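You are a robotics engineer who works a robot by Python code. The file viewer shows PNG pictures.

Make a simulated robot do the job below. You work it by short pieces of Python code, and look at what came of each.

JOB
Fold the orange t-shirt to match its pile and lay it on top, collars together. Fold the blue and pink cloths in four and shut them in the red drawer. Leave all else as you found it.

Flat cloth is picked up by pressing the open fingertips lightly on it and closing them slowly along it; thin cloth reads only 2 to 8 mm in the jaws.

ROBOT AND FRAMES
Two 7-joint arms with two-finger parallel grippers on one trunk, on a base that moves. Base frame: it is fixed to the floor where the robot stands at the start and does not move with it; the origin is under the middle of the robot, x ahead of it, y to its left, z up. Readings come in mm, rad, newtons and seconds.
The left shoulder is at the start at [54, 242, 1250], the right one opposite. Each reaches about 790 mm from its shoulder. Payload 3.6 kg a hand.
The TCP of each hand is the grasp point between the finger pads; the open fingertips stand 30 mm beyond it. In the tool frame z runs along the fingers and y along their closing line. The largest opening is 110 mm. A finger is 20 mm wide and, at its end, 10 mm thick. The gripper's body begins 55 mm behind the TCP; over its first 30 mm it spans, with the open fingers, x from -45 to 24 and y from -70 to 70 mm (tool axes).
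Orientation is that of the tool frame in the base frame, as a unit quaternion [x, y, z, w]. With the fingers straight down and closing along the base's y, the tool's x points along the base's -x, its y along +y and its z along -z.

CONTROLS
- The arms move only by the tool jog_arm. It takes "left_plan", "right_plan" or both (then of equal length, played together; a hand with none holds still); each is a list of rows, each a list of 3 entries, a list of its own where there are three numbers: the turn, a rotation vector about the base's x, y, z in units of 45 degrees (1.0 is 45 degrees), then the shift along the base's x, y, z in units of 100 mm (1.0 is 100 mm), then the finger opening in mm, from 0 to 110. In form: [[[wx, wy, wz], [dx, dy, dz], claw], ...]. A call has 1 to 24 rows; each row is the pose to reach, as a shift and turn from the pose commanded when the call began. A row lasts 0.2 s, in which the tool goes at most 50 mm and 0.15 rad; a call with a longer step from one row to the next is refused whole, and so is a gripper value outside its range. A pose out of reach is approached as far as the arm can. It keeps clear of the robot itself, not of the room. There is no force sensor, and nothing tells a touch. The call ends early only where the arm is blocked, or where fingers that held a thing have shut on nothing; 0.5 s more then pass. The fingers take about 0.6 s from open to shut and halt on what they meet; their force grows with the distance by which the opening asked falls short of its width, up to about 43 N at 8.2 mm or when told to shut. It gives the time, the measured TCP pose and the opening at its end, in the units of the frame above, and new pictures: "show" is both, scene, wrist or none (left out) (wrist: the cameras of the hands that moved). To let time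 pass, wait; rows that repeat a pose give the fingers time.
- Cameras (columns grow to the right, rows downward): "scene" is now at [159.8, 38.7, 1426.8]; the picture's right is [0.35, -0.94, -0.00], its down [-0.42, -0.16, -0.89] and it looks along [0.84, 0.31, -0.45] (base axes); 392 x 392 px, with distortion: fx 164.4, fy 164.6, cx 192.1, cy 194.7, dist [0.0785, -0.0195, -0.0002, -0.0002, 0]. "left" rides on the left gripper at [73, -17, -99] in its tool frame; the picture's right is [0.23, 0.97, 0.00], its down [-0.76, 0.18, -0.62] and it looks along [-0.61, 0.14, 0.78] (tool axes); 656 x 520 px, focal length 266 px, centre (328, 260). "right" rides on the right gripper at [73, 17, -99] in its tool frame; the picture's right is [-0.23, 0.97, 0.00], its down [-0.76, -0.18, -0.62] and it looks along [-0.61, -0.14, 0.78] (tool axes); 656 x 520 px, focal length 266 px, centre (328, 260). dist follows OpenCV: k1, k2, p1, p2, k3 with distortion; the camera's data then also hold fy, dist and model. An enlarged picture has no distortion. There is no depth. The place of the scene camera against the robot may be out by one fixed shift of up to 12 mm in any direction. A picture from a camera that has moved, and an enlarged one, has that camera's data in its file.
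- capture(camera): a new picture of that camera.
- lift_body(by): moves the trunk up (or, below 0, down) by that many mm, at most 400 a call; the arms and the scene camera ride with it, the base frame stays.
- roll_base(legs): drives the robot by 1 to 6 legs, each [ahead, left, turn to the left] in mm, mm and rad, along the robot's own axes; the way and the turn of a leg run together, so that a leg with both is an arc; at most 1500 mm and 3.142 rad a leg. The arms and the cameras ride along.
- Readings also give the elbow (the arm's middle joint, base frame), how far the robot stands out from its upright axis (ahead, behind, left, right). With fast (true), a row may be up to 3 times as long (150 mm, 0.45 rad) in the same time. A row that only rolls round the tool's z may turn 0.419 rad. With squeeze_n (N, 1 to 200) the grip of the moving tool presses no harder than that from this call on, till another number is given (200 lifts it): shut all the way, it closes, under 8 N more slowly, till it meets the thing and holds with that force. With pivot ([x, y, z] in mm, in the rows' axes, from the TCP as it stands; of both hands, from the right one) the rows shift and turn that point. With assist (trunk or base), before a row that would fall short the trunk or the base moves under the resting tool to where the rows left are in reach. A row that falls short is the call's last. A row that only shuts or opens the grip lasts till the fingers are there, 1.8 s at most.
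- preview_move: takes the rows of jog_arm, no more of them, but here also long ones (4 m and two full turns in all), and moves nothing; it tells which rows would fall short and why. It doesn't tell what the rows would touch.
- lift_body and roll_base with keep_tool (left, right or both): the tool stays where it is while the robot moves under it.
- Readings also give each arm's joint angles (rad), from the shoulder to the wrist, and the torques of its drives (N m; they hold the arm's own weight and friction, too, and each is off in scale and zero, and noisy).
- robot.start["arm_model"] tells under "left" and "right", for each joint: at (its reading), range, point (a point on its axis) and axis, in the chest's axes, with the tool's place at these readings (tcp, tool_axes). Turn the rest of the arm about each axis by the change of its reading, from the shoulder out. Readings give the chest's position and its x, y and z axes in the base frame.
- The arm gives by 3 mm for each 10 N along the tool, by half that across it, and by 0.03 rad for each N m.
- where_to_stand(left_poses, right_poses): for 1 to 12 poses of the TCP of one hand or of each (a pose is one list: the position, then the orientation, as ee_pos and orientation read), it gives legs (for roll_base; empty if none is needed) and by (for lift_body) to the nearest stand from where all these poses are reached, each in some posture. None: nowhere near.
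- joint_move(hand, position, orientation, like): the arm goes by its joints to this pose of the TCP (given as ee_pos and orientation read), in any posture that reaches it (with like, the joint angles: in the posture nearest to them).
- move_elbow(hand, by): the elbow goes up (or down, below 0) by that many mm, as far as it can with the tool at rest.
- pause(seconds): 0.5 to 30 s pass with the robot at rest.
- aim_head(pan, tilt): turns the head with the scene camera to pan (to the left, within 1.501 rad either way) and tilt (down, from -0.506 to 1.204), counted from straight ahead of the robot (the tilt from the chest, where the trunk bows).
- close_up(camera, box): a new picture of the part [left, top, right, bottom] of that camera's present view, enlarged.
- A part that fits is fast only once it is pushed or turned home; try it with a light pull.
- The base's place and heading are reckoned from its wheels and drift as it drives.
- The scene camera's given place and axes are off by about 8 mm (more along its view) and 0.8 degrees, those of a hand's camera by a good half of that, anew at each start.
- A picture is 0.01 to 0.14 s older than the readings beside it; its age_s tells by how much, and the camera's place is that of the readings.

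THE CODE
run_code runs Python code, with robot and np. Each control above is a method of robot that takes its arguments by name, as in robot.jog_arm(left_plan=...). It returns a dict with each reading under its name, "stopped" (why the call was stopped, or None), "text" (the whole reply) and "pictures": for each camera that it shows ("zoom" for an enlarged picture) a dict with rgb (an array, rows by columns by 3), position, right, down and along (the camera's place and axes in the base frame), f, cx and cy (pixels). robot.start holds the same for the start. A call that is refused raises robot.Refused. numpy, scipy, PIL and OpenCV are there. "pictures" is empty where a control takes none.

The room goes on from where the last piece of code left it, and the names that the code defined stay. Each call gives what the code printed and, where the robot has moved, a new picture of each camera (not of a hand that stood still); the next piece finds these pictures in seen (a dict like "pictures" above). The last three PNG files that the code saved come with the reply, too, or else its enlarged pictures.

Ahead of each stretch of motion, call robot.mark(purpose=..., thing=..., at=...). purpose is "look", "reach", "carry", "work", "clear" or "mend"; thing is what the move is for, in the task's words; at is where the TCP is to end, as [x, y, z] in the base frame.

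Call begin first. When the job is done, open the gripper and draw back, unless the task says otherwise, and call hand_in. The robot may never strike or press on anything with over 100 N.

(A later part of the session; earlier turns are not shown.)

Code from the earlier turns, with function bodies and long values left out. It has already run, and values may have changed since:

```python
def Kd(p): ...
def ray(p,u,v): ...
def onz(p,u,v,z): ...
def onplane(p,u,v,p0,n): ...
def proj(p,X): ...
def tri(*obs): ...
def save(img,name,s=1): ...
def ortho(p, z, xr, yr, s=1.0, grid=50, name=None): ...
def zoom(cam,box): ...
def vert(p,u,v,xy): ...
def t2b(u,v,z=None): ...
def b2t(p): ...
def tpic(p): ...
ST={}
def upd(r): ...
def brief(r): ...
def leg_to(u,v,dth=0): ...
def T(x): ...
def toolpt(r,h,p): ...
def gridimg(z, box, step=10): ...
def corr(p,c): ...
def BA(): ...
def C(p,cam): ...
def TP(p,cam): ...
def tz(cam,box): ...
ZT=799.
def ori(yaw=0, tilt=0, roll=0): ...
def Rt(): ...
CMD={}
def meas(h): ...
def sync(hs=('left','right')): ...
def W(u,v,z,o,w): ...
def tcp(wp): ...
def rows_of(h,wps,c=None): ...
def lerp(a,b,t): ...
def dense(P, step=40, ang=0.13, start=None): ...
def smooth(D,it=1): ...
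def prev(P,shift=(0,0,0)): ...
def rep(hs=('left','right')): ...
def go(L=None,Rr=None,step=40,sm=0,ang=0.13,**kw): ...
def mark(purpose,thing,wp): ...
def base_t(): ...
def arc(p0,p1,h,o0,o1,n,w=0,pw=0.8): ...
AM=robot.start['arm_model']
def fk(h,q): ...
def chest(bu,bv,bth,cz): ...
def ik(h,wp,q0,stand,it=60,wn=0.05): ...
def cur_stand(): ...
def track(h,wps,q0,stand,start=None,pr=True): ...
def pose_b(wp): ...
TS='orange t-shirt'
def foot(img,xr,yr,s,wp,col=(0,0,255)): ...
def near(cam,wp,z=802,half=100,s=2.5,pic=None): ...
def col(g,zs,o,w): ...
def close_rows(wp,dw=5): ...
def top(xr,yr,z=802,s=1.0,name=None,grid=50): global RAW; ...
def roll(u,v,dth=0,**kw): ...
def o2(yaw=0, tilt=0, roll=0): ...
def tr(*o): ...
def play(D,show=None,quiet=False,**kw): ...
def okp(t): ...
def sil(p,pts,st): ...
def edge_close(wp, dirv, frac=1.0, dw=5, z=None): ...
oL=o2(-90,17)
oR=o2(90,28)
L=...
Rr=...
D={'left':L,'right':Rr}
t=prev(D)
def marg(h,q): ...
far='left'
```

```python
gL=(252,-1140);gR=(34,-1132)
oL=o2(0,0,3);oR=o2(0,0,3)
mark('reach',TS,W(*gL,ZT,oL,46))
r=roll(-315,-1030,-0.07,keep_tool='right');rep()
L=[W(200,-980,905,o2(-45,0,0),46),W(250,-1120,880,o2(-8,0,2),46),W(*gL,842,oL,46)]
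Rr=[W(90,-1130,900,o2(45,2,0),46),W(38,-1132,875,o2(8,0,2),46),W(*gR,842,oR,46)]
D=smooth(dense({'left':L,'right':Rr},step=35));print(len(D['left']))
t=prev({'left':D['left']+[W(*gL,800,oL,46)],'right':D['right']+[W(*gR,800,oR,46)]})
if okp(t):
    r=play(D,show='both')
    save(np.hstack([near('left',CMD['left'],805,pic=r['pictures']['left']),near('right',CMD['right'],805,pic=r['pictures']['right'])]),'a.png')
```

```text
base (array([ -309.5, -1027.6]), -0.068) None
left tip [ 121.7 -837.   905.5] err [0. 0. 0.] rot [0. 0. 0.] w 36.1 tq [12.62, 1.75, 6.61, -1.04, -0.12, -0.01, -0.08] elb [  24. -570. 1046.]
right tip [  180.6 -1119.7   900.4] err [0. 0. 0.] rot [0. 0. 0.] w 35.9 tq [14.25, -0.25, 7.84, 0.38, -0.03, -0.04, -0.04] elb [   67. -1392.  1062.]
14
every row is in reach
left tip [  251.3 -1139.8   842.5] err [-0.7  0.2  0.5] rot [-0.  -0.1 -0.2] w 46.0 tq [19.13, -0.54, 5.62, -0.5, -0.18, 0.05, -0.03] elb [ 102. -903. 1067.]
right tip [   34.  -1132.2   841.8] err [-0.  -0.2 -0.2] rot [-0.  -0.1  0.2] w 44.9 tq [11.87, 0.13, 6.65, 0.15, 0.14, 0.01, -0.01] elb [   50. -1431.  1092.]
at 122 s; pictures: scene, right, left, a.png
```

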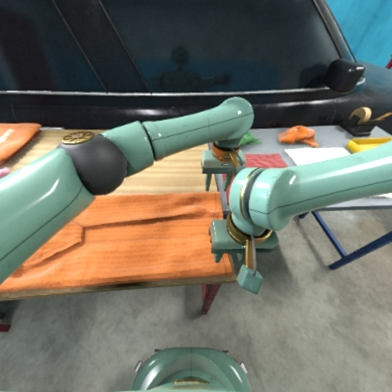

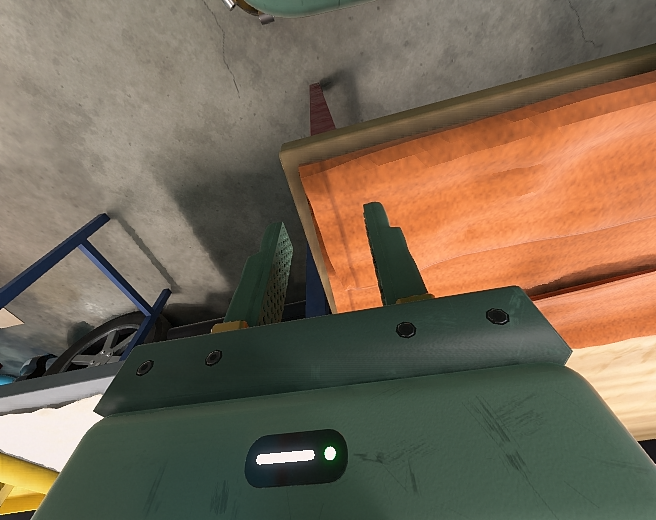

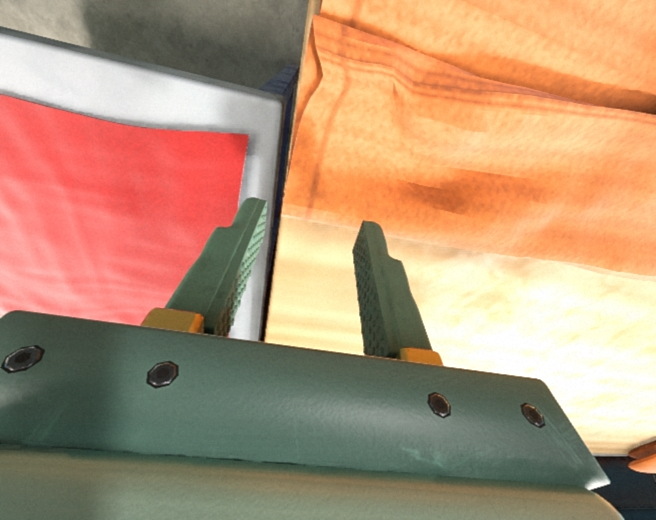

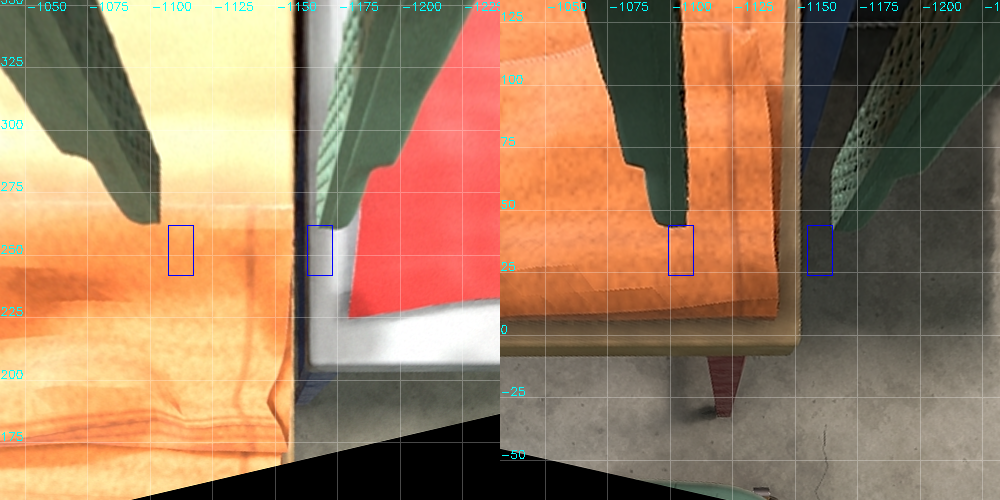

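```python
gL=(249,-1143);gR=(33,-1130)
oL=o2(0,0,5);oR=o2(0,0,5)
r=play({'left':col(gL,[822,810,803,799],oL,43),'right':col(gR,[822,810,804,800.5],oR,43)},show='wrist')
save(np.hstack([zoom('left',[200,130,440,320])['rgb'],zoom('right',[220,130,440,304])['rgb']]),'a.png')
```

```text
left tip [  248.6 -1143.2   800.9] err [-0.4 -0.2  1.9] rot [ 0.4 -0.3 -0.2] w 43.0 tq [16.89, -1.39, 4.29, -0.97, 0.04, -0.02, 0.04] elb [  91. -922. 1046.]
right tip [   32.8 -1129.9   803.2] err [-0.2  0.1  2.7] rot [ 0.3 -0.3  0.2] w 42.1 tq [9.71, 0.67, 4.41, 1.07, 0.19, -0.14, 0.03] elb [   42. -1438.  1052.]
at 124 s; pictures: scene, right, left, a.png
```

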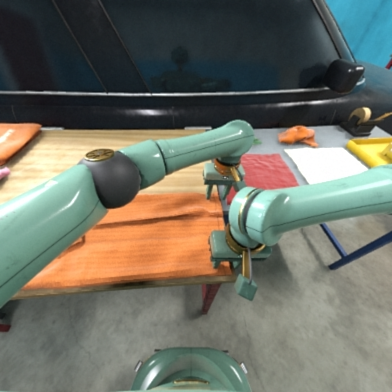

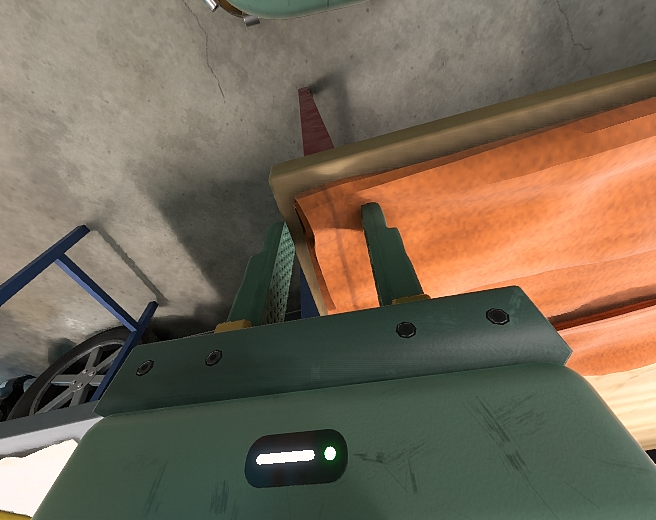

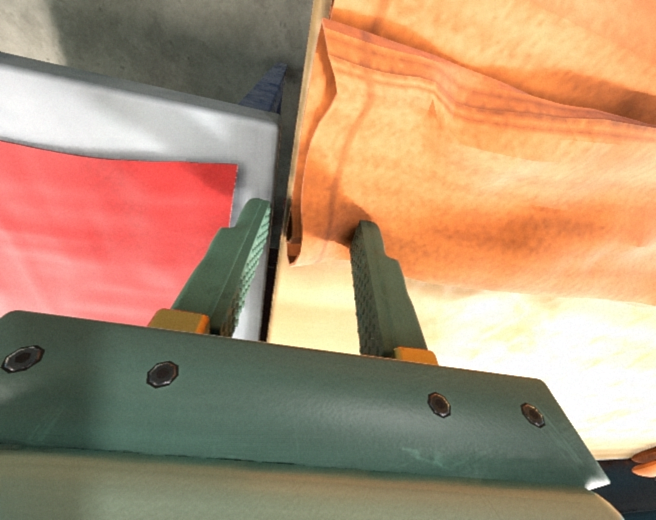

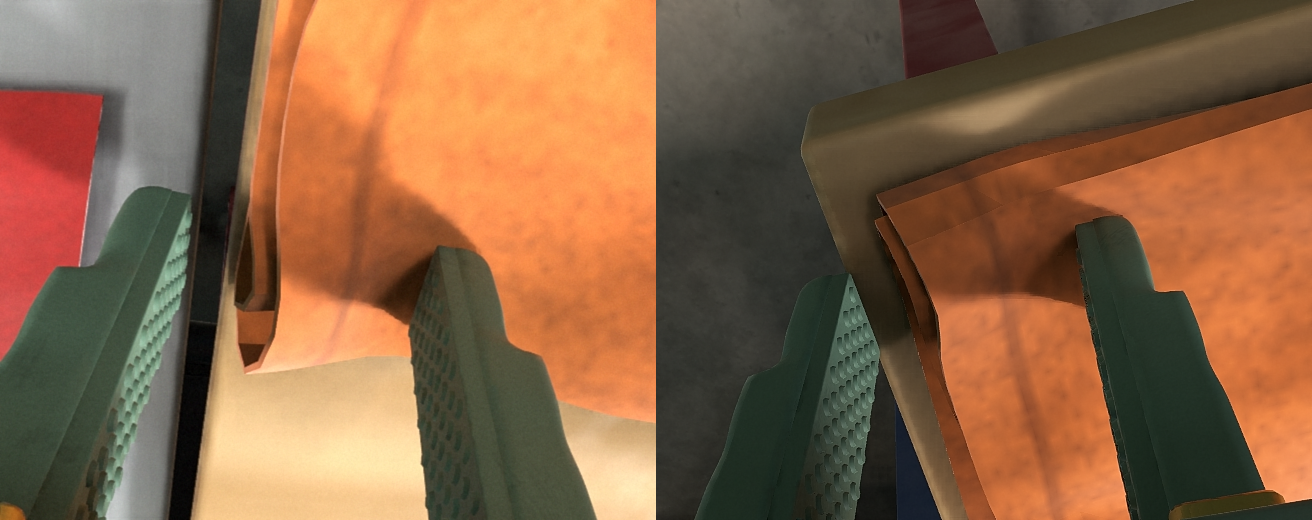

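```python
mark('work',TS,W(249,-508,822,oL,0))
r=play({'left':edge_close(W(*gL,799.8,oL,43),[0,1,0],0.9),'right':edge_close(W(*gR,802,oR,43),[0,1,0],0.9)},show='wrist')
save(np.hstack([zoom('left',[200,130,440,320])['rgb'],zoom('right',[220,130,440,304])['rgb']]),'a.png')
```

```text
left tip [  248.3 -1127.5   802.7] err [-0.7 -2.1  2.9] rot [-0.  -0.  -0.1] w 4.6 tq [15.55, -0.51, 4.17, -1.33, -0.29, -0.25, -0.09] elb [ 102. -898. 1045.]
right tip [   32.3 -1113.5   804.5] err [-0.7 -1.1  2.5] rot [ 0.2 -0.3  0.1] w 4.6 tq [9.95, -1.43, 5.11, 0.55, 0.11, 0.28, 0.1] elb [   53. -1421.  1053.]
at 126 s; pictures: scene, right, left, a.png
```

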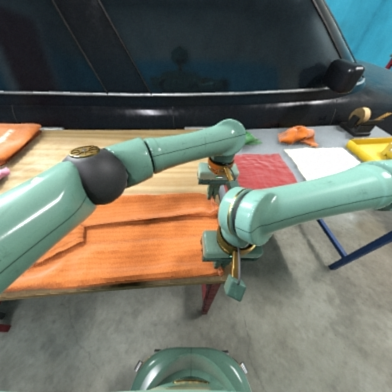

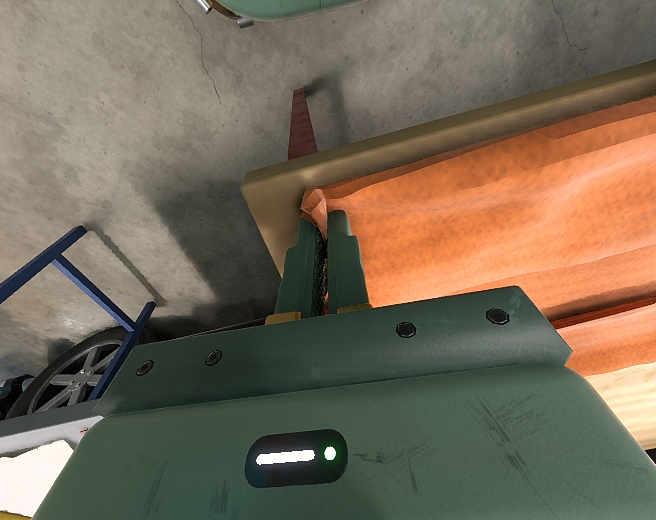

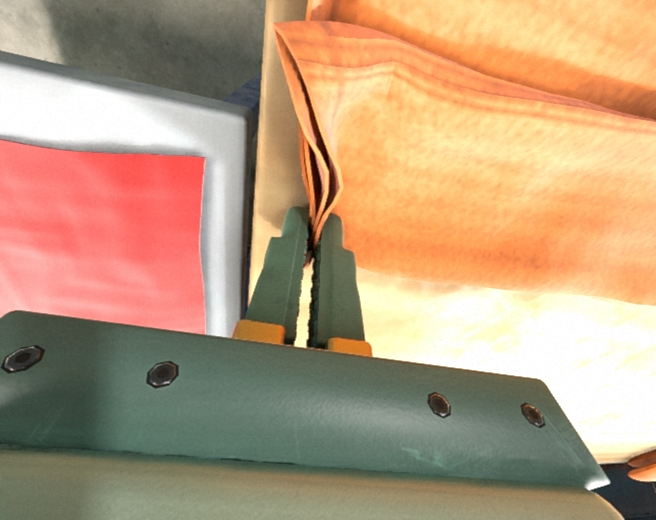

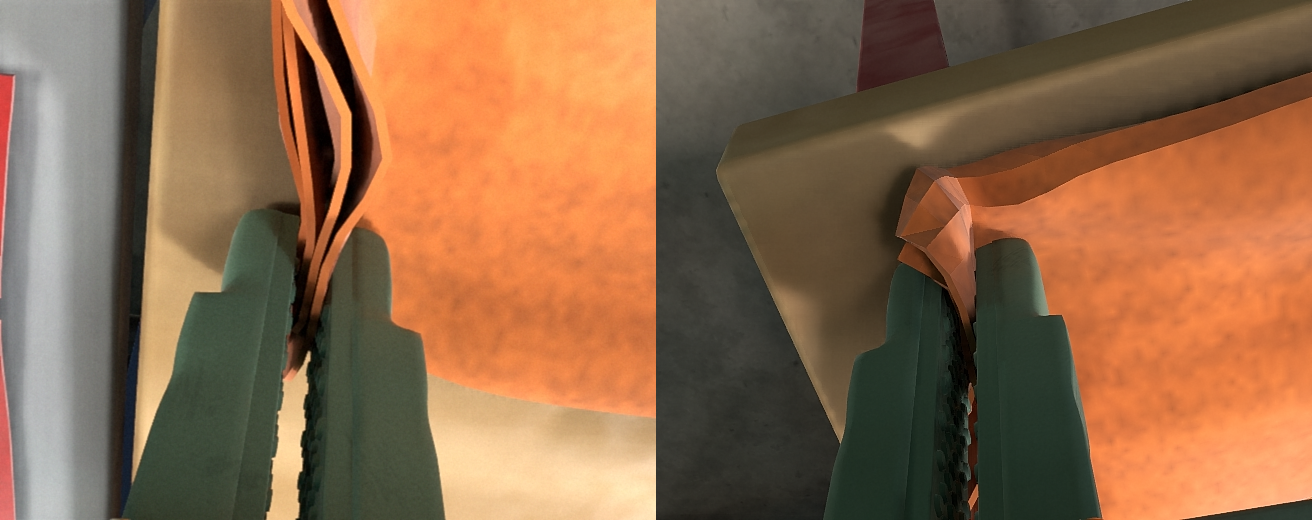

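```python
L=[W(250,-1120,840,o2(0,0,3),0),W(251,-1090,905,o2(0,0,0),0),W(251,-1042,950,o2(0,0,-3),0)]
Rr=[W(32,-1108,840,o2(0,0,3),0),W(31,-1082,905,o2(0,0,0),0),W(30,-1040,950,o2(0,0,-3),0)]
D=smooth(dense({'left':L,'right':Rr},step=26));t=prev(D)
if okp(t):
    r=play(D)
    if not r['bad'] and min(r['left_width'],r['right_width'])>2:
        (bu,bv),th=base_t()
        r=roll(bu-4,bv+455,th);rep()
        top((-100,400),(-1000,-350),s=1.3,name='a.png');
```

```text
every row is in reach
left tip [  250.4 -1042.6   950. ] err [-0.6 -0.6  0. ] rot [-0.1 -0.1 -0.2] w 4.6 tq [20.25, -0.73, 6.98, -1.89, 0.01, -0.01, -0.04] elb [ 121. -775. 1122.]
right tip [   29.5 -1039.9   950.6] err [-0.5  0.1  0.6] rot [0.2 0.2 0. ] w 4.4 tq [11.98, 1.6, 7.41, -1.66, 0.08, 0.16, 0.0] elb [   73. -1314.  1195.]
base (array([-317.7, -585. ]), -0.059) None
left tip [ 244.4 -592.2  950. ] err [0. 0. 0.] rot [0. 0. 0.] w 4.6 tq [20.38, -0.39, 7.32, -1.85, -0.08, -0.01, -0.05] elb [ 113. -326. 1122.]
right tip [  23.3 -591.8  950.4] err [0. 0. 0.] rot [0. 0. 0.] w 4.4 tq [11.56, 1.27, 7.36, -1.8, 0.03, 0.09, 0.01] elb [  69. -865. 1194.]
at 131 s; pictures: scene, right, left, a.png
```

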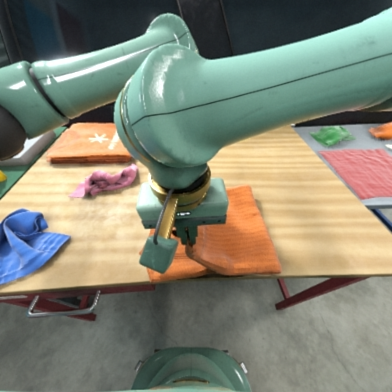

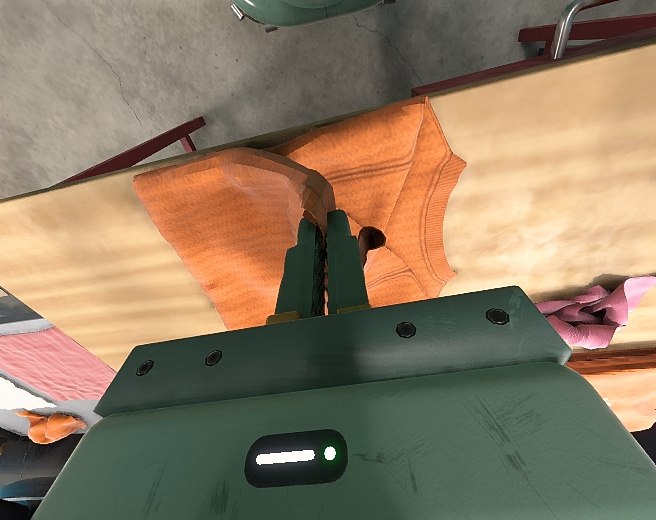

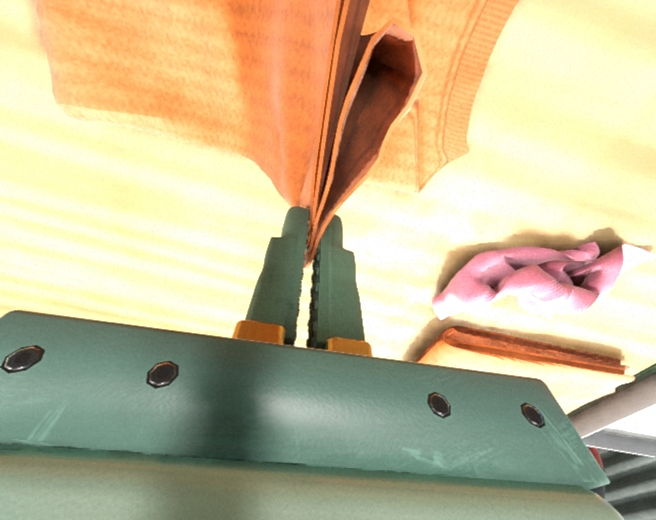

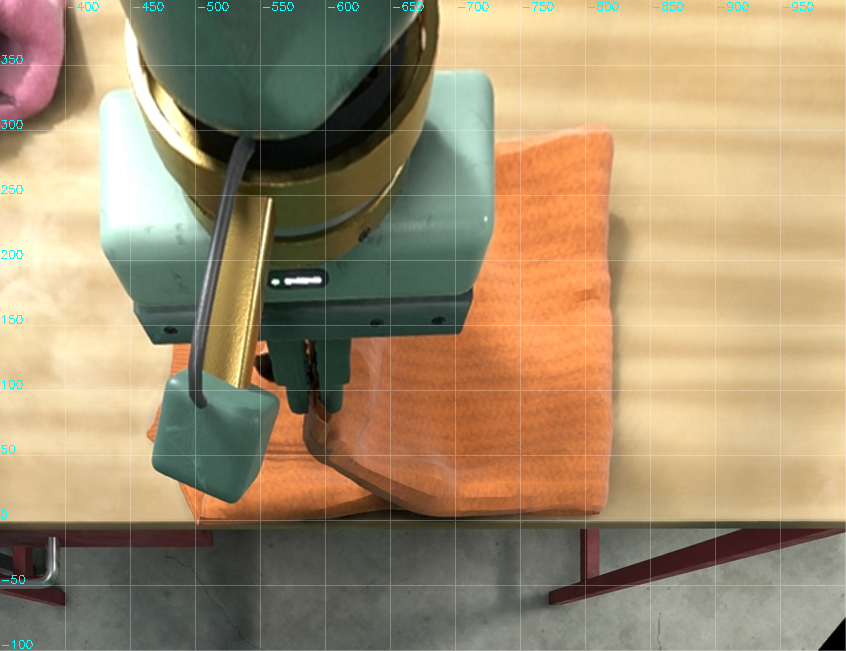

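```python
PRs=TP(seen['right'],'right');PLs=TP(seen['left'],'left')
print('near shoulder',onz(PRs,426,97,806),'collar',onz(PRs,466,163,803),onz(PRs,457,272,803),'crease near',onz(PRs,133,178,812))
print('far shoulder',onz(PLs,420,190,806),'collar',onz(PLs,468,152,803),'crease far',onz(PLs,55,102,812))
L=[W(246,-562,918,o2(0,0,-9),0),W(247,-535,868,o2(0,0,-16),0),W(248,-522,828,o2(0,0,-22),0)]
Rr=[W(25,-562,918,o2(0,0,-9),0),W(26,-535,868,o2(0,0,-16),0),W(27,-522,828,o2(0,0,-22),0)]
D=smooth(dense({'left':L,'right':Rr},step=20));t=prev(D)
```

```text
near shoulder [  -5.30686525 -502.28433518  806.        ] collar [  62.75274814 -462.29715503  803.        ] [ 212.2974462  -460.67131634  803.        ] crease near [   3.9379472  -808.28733571  812.        ]
far shoulder [ 261.67239431 -492.07233039  806.        ] collar [ 217.52976515 -464.68445975  803.        ] crease far [ 264.75747874 -830.67799492  812.        ]
every row is in reach
at 131 s; pictures: scene
```

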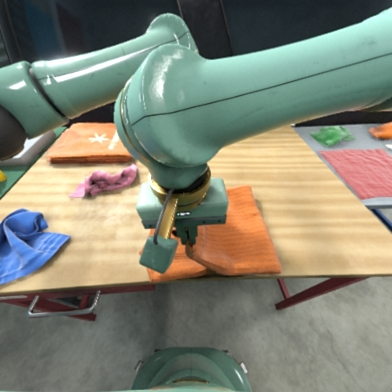

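```python
L=[W(244,-562,918,o2(0,0,-9),0),W(243,-535,868,o2(0,0,-16),0),W(243,-521,826,o2(0,0,-22),0)]
Rr=[W(23,-562,918,o2(0,0,-9),0),W(22,-535,868,o2(0,0,-16),0),W(22,-521,826,o2(0,0,-22),0)]
D=smooth(dense({'left':L,'right':Rr},step=20))
r=play(D,show='both')
top((-100,400),(-1000,-350),s=1.3,name='a.png');
```

```text
left tip [ 243.1 -520.3  826.2] err [0.1 0.7 0.2] rot [ 0.1 -0.1  0.3] w 4.6 tq [17.93, 0.0, 7.1, 0.33, 0.13, 0.45, 0.0] elb [  67. -210. 1001.]
right tip [  21.8 -520.7  825.3] err [-0.2  0.3 -0.7] rot [-0.3 -0.1  0.1] w 4.6 tq [10.53, 1.33, 6.99, -1.56, 0.11, -0.03, 0.06] elb [  59. -704. 1135.]
at 134 s; pictures: scene, right, left, a.png
```

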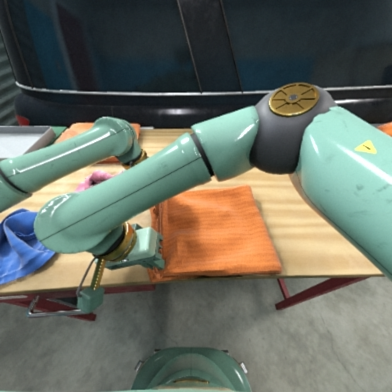

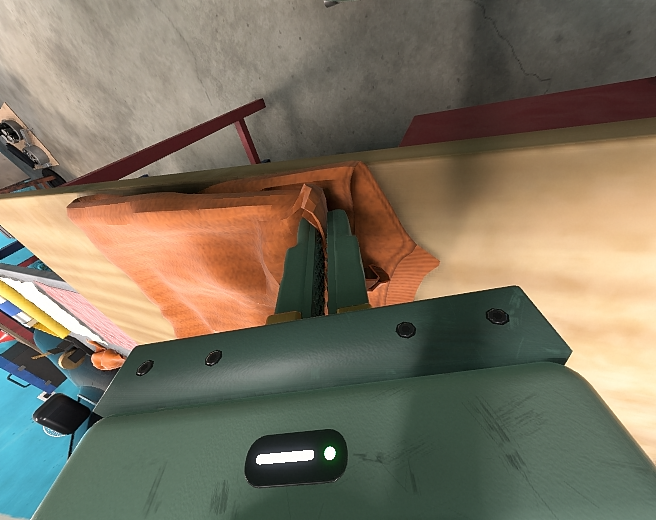

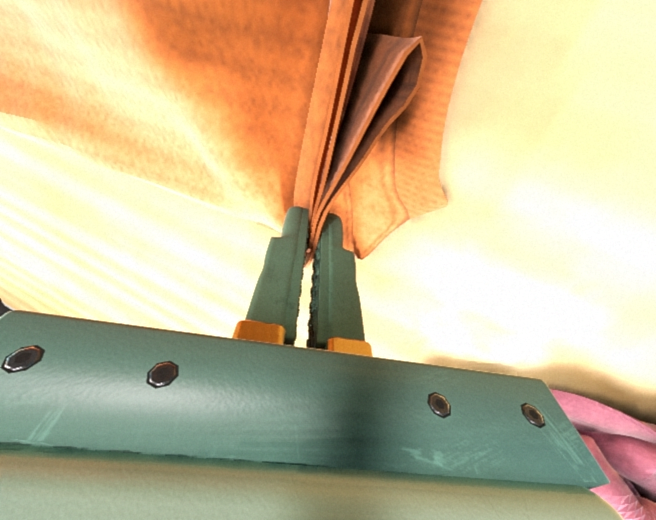

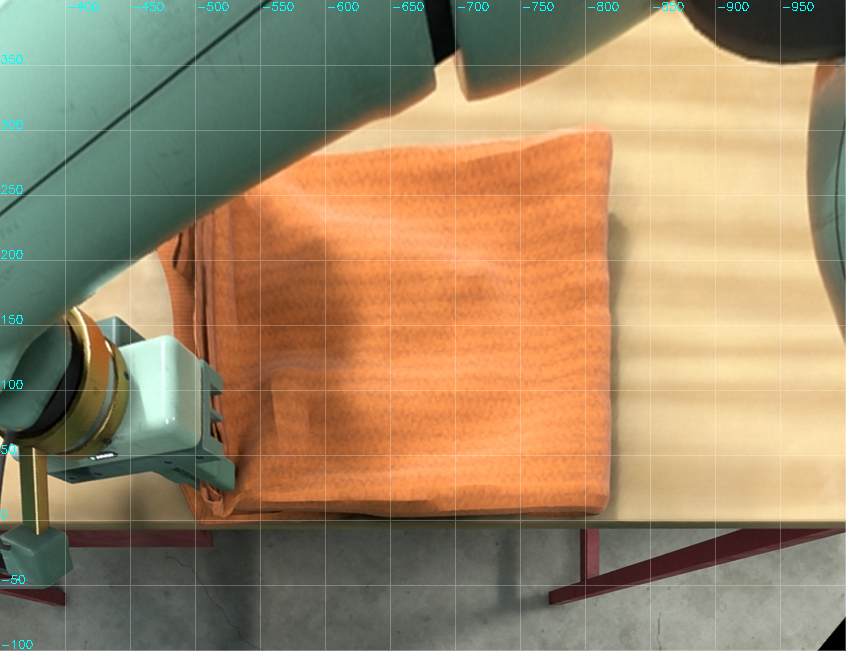

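```python
o_=o2(0,0,-24)
L=[W(243,-517,821,o_,0),W(243,-516,819,o_,0),W(243,-512,820,o_,24),W(243,-498,832,o_,28),W(243,-485,858,o2(0,0,-18),34),W(245,-485,890,o2(-4,0,-12),40),W(250,-495,915,o2(-9,0,-6),46)]
Rr=[W(22,-517,821,o_,0),W(22,-516,819,o_,0),W(22,-512,820,o_,24),W(22,-500,832,o2(0,0,-22),28),W(24,-495,858,o2(0,0,-16),34),W(30,-515,890,o2(4,0,-10),40),W(45,-555,912,o2(9,0,-5),46)]
D={'left':L,'right':Rr};t=prev(D)
if okp(t):
    mark('clear',TS,L[-1]);r=play(D)
    L=[W(275,-520,920,o2(-60,-3,0),52),W(280,-525,915,o2(-90,-6,0),56)]
    Rr=[W(190,-720,920,o2(60,-3,0),52),W(280,-780,915,o2(90,-6,0),56)]
    D=smooth(dense({'left':L,'right':Rr},step=35));t=prev(D)
    if okp(t):
        mark('reach',TS,W(260,-525,805,o2(-90,-6,0),56));r=play(D,show='both')
        top((-100,400),(-1000,-350),z=812,s=1.3,name='a.png');
```

```text
every row is in reach
Traceback (most recent call last):
  File "code66", line 7, in <module>
    mark('clear',TS,L[-1]);r=play(D)
                             ~~~~^^^
  File "code48", line 7, in play
    r=upd(robot.jog_arm(**a,**kw))
          ~~~~~~~~~~~~~^^^^^^^^^^
Refused: row 7 steps farther than a row can; nothing moved
at 138 s; pictures: scene
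```

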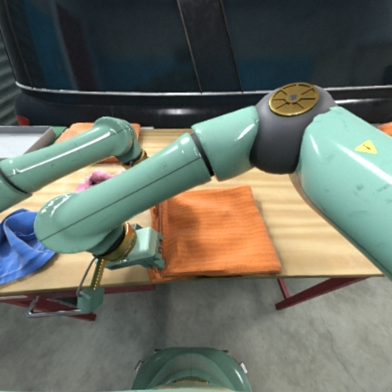

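```python
L=[W(243,-517,821,o_,0),W(243,-516,819,o_,0),W(243,-512,820,o_,24),W(243,-498,832,o_,28),W(243,-485,858,o2(0,0,-18),34),W(245,-485,890,o2(-4,0,-12),40),W(250,-495,912,o2(-9,0,-6),46),W(272,-520,918,o2(-60,-3,0),52),W(278,-528,905,o2(-90,-6,0),56)]
Rr=[W(22,-517,821,o_,0),W(22,-516,819,o_,0),W(22,-512,820,o_,24),W(22,-500,832,o2(0,0,-22),28),W(24,-495,858,o2(0,0,-16),34),W(30,-515,885,o2(4,0,-10),40),W(42,-548,905,o2(9,0,-5),46),W(170,-730,918,o2(60,-3,0),52),W(278,-782,905,o2(90,-6,0),56)]
D=dense({'left':L,'right':Rr},step=42,ang=0.145);print(len(D['left']));t=prev(D)
if okp(t):
    mark('clear',TS,L[-1]);r=play(D,show='both')
    top((-100,400),(-1000,-350),z=812,s=1.3,name='a.png');
```

```text
19
every row is in reach
left tip [ 278.1 -527.6  904.4] err [ 0.1  0.4 -0.6] rot [-0.1  0.3 -0. ] w 55.2 tq [21.16, -0.42, 6.18, 0.48, 0.08, 0.04, 0.04] elb [ 111. -322. 1052.]
right tip [ 278.4 -781.8  903.9] err [ 0.4  0.2 -1.1] rot [0.1 0.2 0.2] w 55.7 tq [17.32, 0.46, 6.51, 1.77, 0.05, 0.0, 0.03] elb [  65. -936. 1056.]
at 146 s; pictures: scene, right, left, a.png
```

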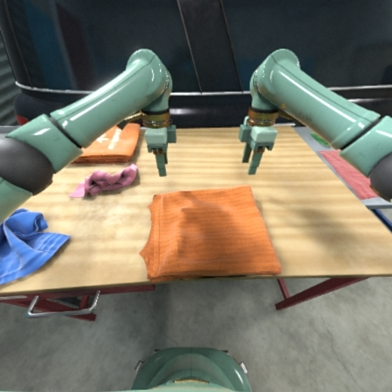

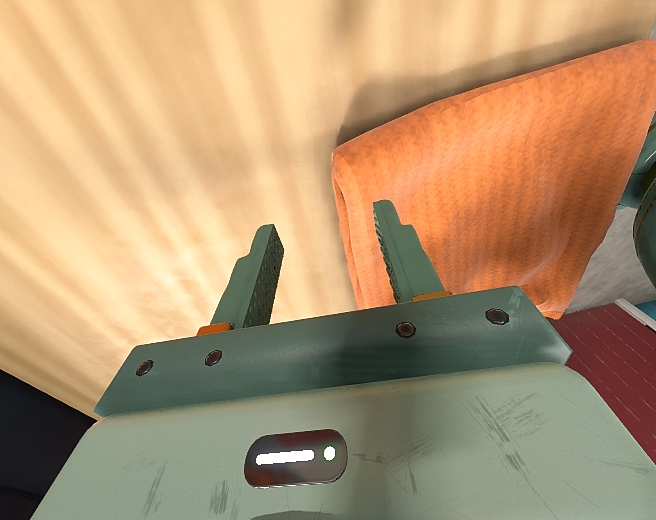

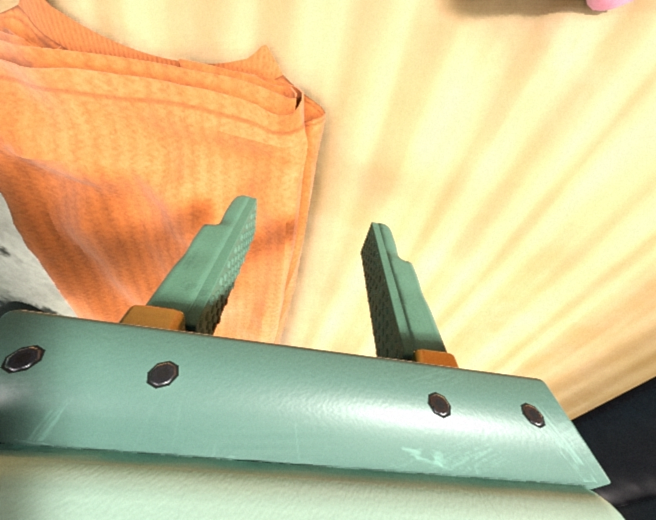

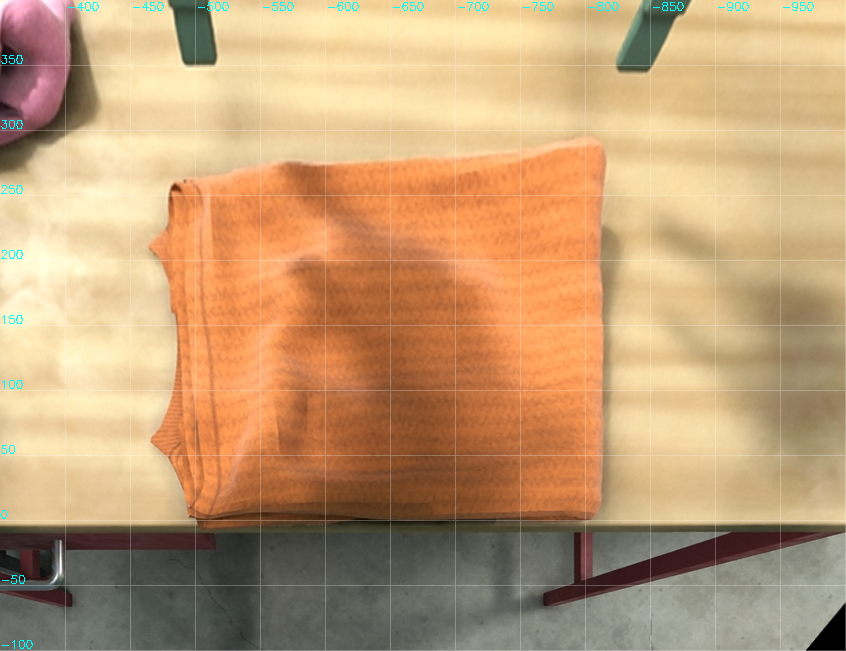

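```python
oL=o2(-90,-7);oR=o2(90,-7)
save(np.hstack([near('left',W(250,-530,805,oL,58),810),near('right',W(260,-782,805,oR,58),812)]),'a.png')
top((380,780),(-450,30),z=835,s=1.8,name='b.png');
print(seen['scene']['position'],b2t(seen['scene']['position']))
```

```text
[ 862.1 -305.  1232.8] [-103.82948567 -593.22700225 1232.8       ]
at 146 s; pictures: a.png, b.png
```

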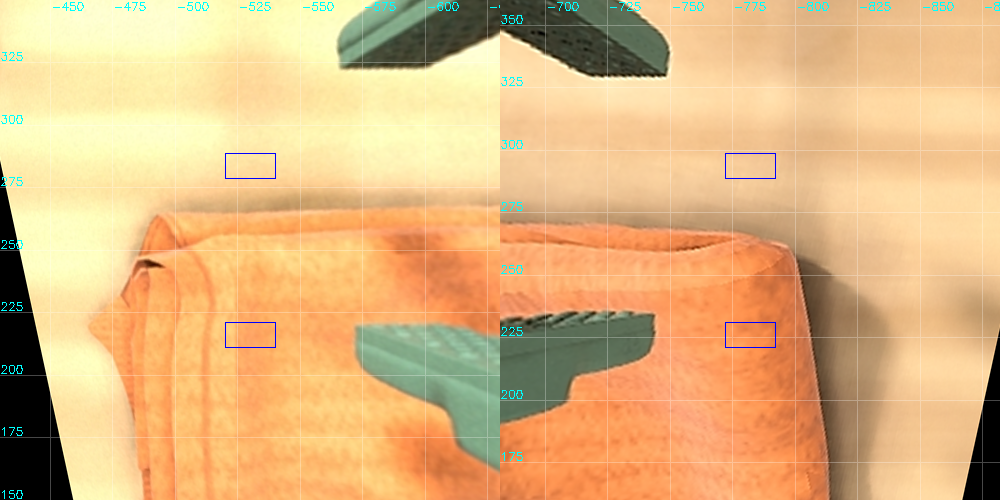

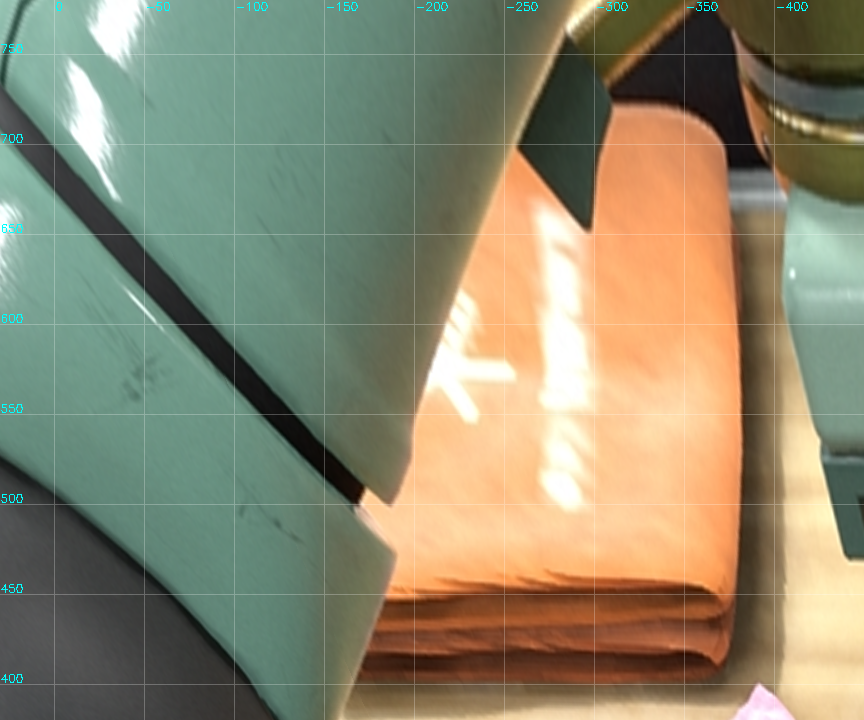

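```python
gL=(249,-530);gR=(252,-772)
oL=o2(-90,-9);oR=o2(90,-9)
L=[W(256,-530,860,oL,52),W(*gL,832,oL,52)]+col(gL,[816,807,802],oL,52)
Rr=[W(259,-775,860,oR,52),W(*gR,832,oR,52)]+col(gR,[817,809,803.5],oR,52)
D=dense({'left':L,'right':Rr},step=30);t=prev(D)
if okp(t):
    mark('reach',TS,L[-1]);r=play(D,show='wrist')
    save(np.hstack([zoom('left',[200,110,440,300])['rgb'],zoom('right',[220,120,440,294])['rgb']]),'a.png')
```

```text
every row is in reach
left tip [ 248.9 -529.6  804.7] err [-0.1  0.4  2.7] rot [-0.  -0.1  0.1] w 52.2 tq [15.75, -0.96, 4.65, 1.46, 0.14, 0.31, -0.06] elb [  92. -315.  984.]
right tip [ 252.2 -771.5  806.2] err [0.2 0.5 2.7] rot [ 0.2 -0.3  0.2] w 51.5 tq [12.79, 0.05, 4.3, 1.61, 0.32, 0.31, 0.05] elb [  48. -936.  993.]
at 147 s; pictures: scene, right, left, a.png
```

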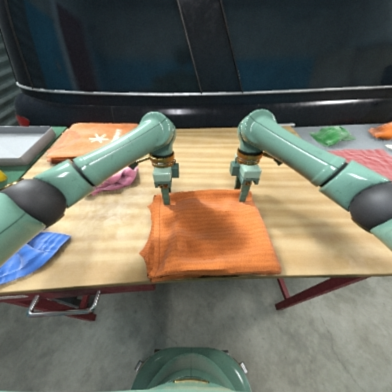

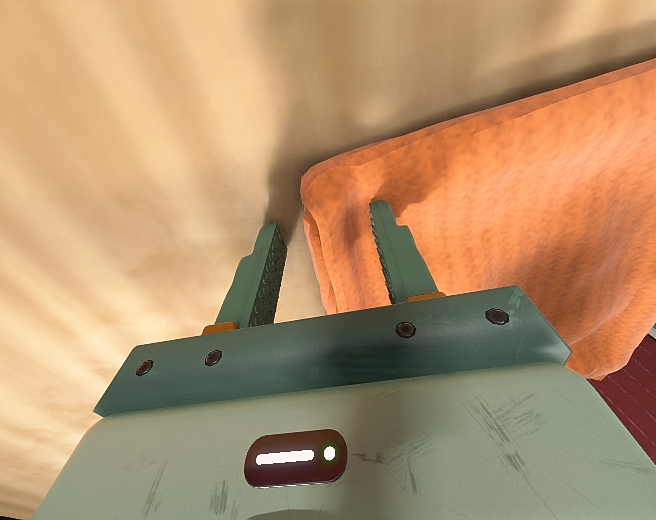

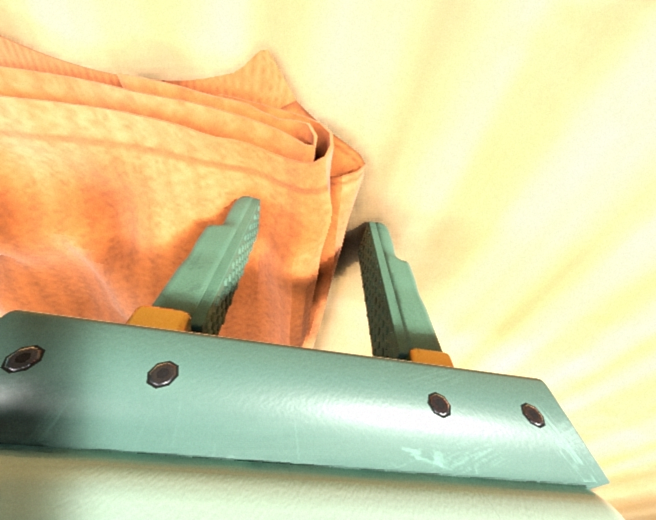

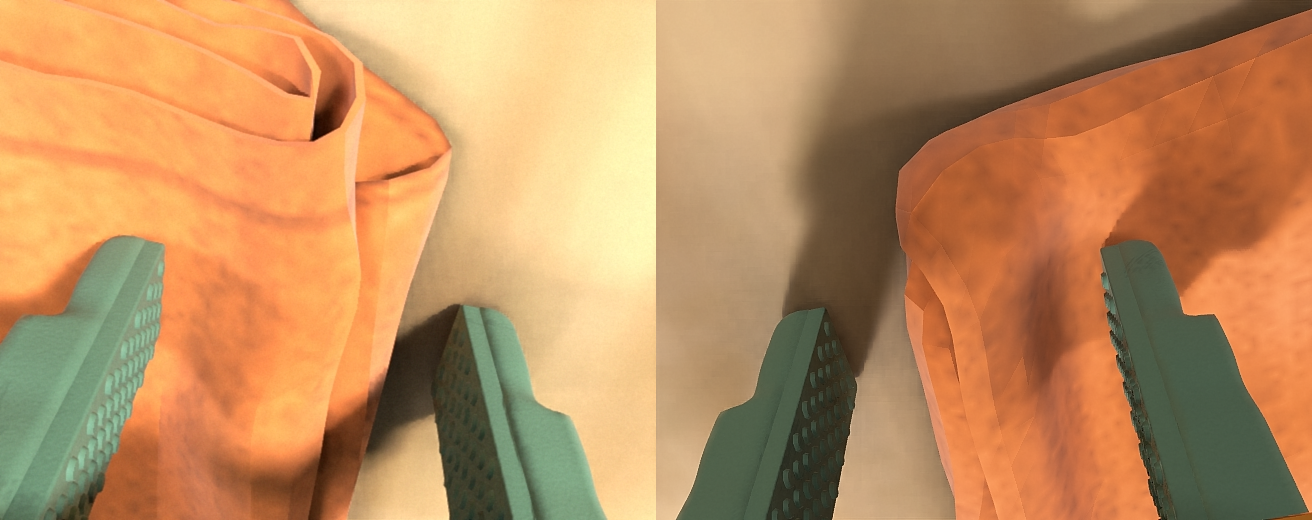

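```python
def stack_close(g,z0,yaw):
    out=[]
    ws=[47,42,37,32,27,22,17,12,0,0,0]
    for w in ws:
        wn=max(w,8);tl=np.interp(wn,[8,30,52],[14,14,9])
        zi=z0+26*np.sin(np.radians(9))     # inner finger's commanded height
        out.append(W(g[0]-0.92*(52-wn)/2,g[1],zi-wn/2*np.sin(np.radians(tl)),o2(yaw,-tl),w))
    return out
r=play({'left':stack_close(gL,802.5,-90),'right':stack_close(gR,804,90)},show='wrist')
save(np.hstack([zoom('left',[200,110,440,300])['rgb'],zoom('right',[220,120,440,294])['rgb']]),'a.png')
```

```text
left tip [ 229.3 -529.3  808.9] err [0.5 0.7 3.3] rot [-0.3 -0.2  0. ] w 8.5 tq [16.26, -1.43, 4.63, 0.66, -0.06, -0.03, -0.05] elb [  93. -310.  990.]
right tip [ 232.7 -770.7  809.6] err [1.  1.3 2.5] rot [ 0.1 -0.5 -0. ] w 7.1 tq [14.0, 0.87, 4.85, 1.16, 0.06, -0.09, 0.0] elb [  50. -940. 1001.]
at 150 s; pictures: scene, right, left, a.png
```

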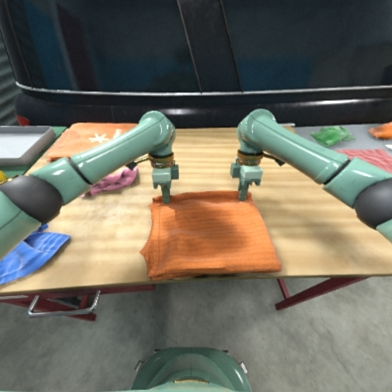

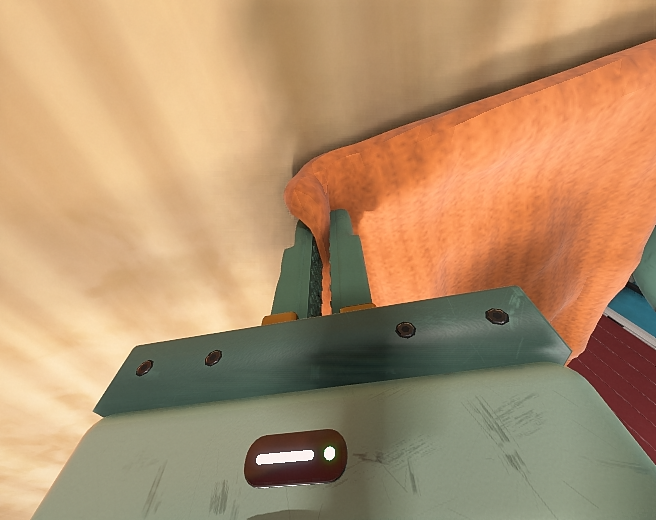

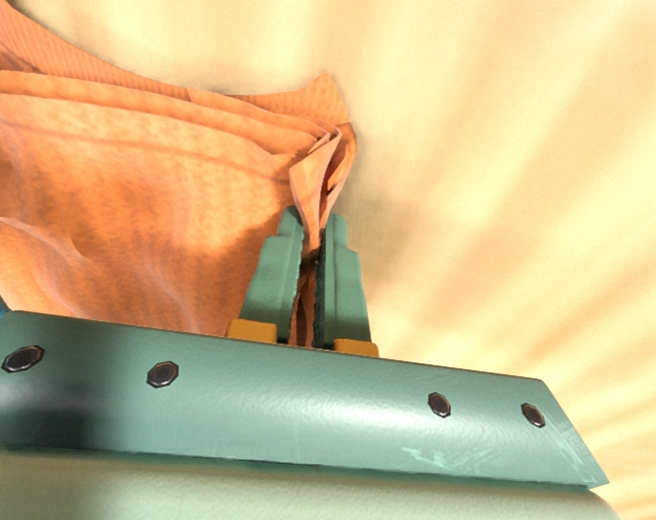

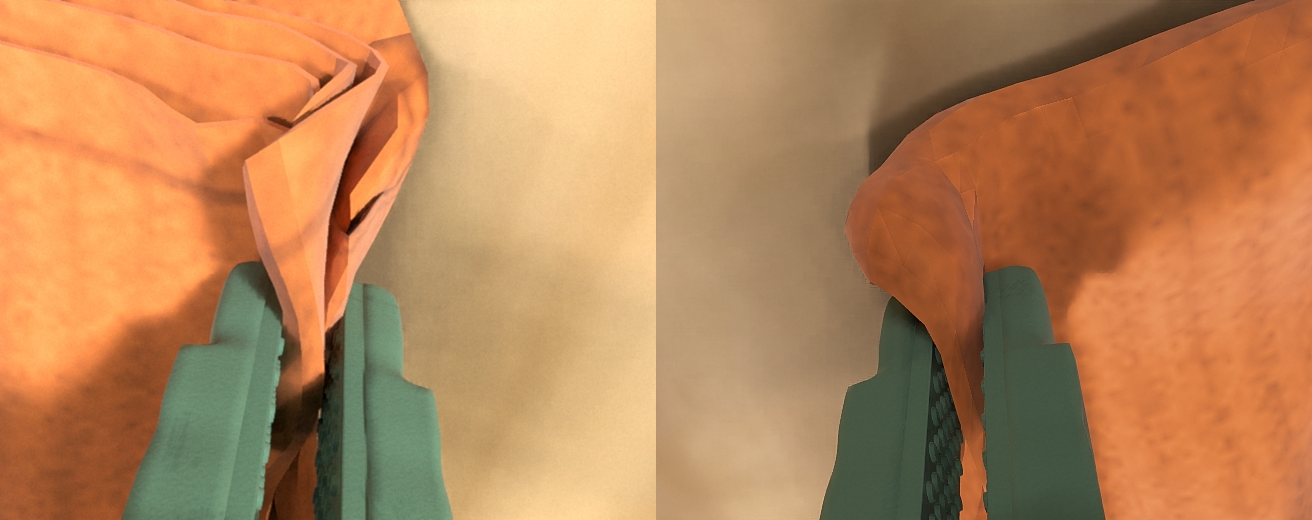

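```python
vL,vR=-529,-772
def both(path,vl,vr,w=0):
    return {'left':[W(u,vl,z,o2(-90,t),w) for u,z,t in path],'right':[W(u+0,vr,z,o2(90,t),w) for u,z,t in path]}
P=both([(222,845,-12),(185,940,-2),(165,1030,12),(190,1110,30)],vL,vR)
D=smooth(dense(P,step=32));print(len(D['left']));t=prev(D)
if okp(t):
    mark('carry',TS,W(487,-100,855,o2(-90,50),0));r=play(D,show='both')
```

```text
12
every row is in reach
left tip [ 190.2 -528.7 1110.4] err [0.2 0.3 0.4] rot [ 0.1 -0.   0.1] w 7.8 tq [15.28, -0.55, 7.1, -3.87, -0.71, -0.55, -0.13] elb [  80. -256. 1207.]
right tip [ 190.3 -771.8 1110.2] err [0.3 0.2 0.2] rot [-0.1  0.3  0. ] w 6.7 tq [12.54, -0.23, 7.16, -1.69, -0.47, -0.18, 0.0] elb [   15. -1017.  1163.]
at 153 s; pictures: scene, right, left
```

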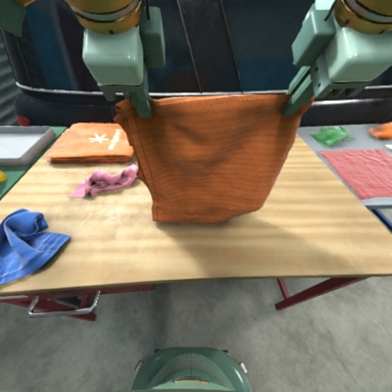

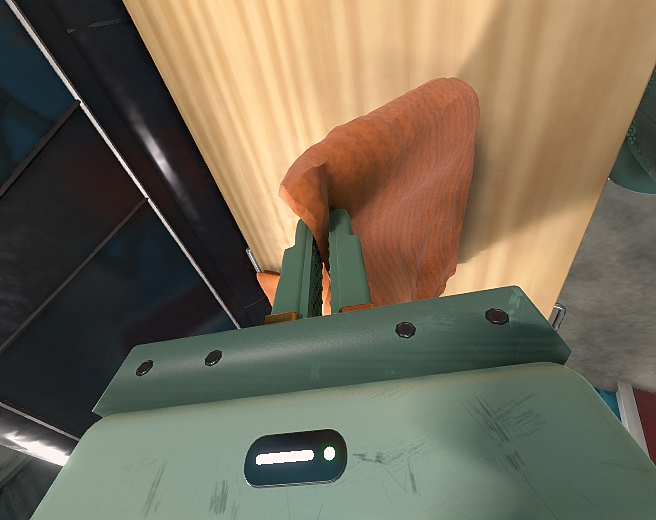

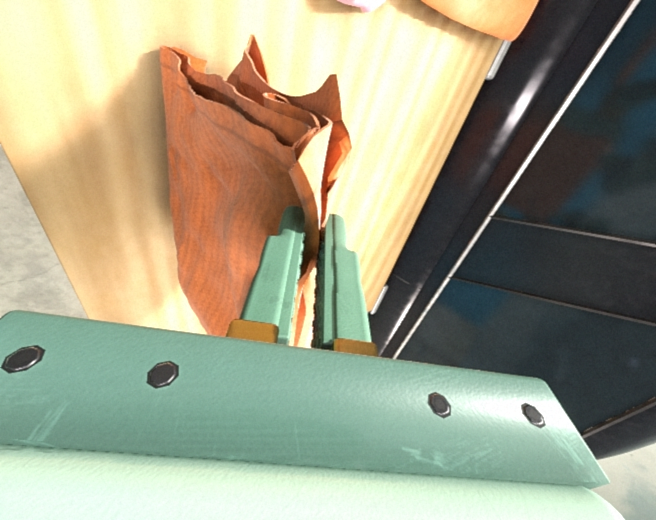

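```python
r=roll(-236,-221,0);rep()
r=robot.capture(camera='scene');Sx=TP(r['pictures']['scene'],'scene');print(Sx['position'])
top((-80,800),(-520,320),z=800,s=1.1,name='a.png');
```

```text
base (array([-236.7, -226.3]), -0.002) None
left tip [ 266.  -141.6 1110. ] err [0. 0. 0.] rot [0. 0. 0.] w 7.8 tq [16.34, 0.01, 6.46, -3.72, -0.61, -0.53, -0.05] elb [ 140.  125. 1207.]
right tip [ 281.  -384.3 1109.6] err [0. 0. 0.] rot [0. 0. 0.] w 6.7 tq [12.77, -0.51, 6.94, -1.63, -0.53, -0.24, 0.01] elb [ 121. -639. 1162.]
[ -33.66329806 -223.58517567 1229.5994564 ]
at 158 s; pictures: scene, right, left, a.png
```

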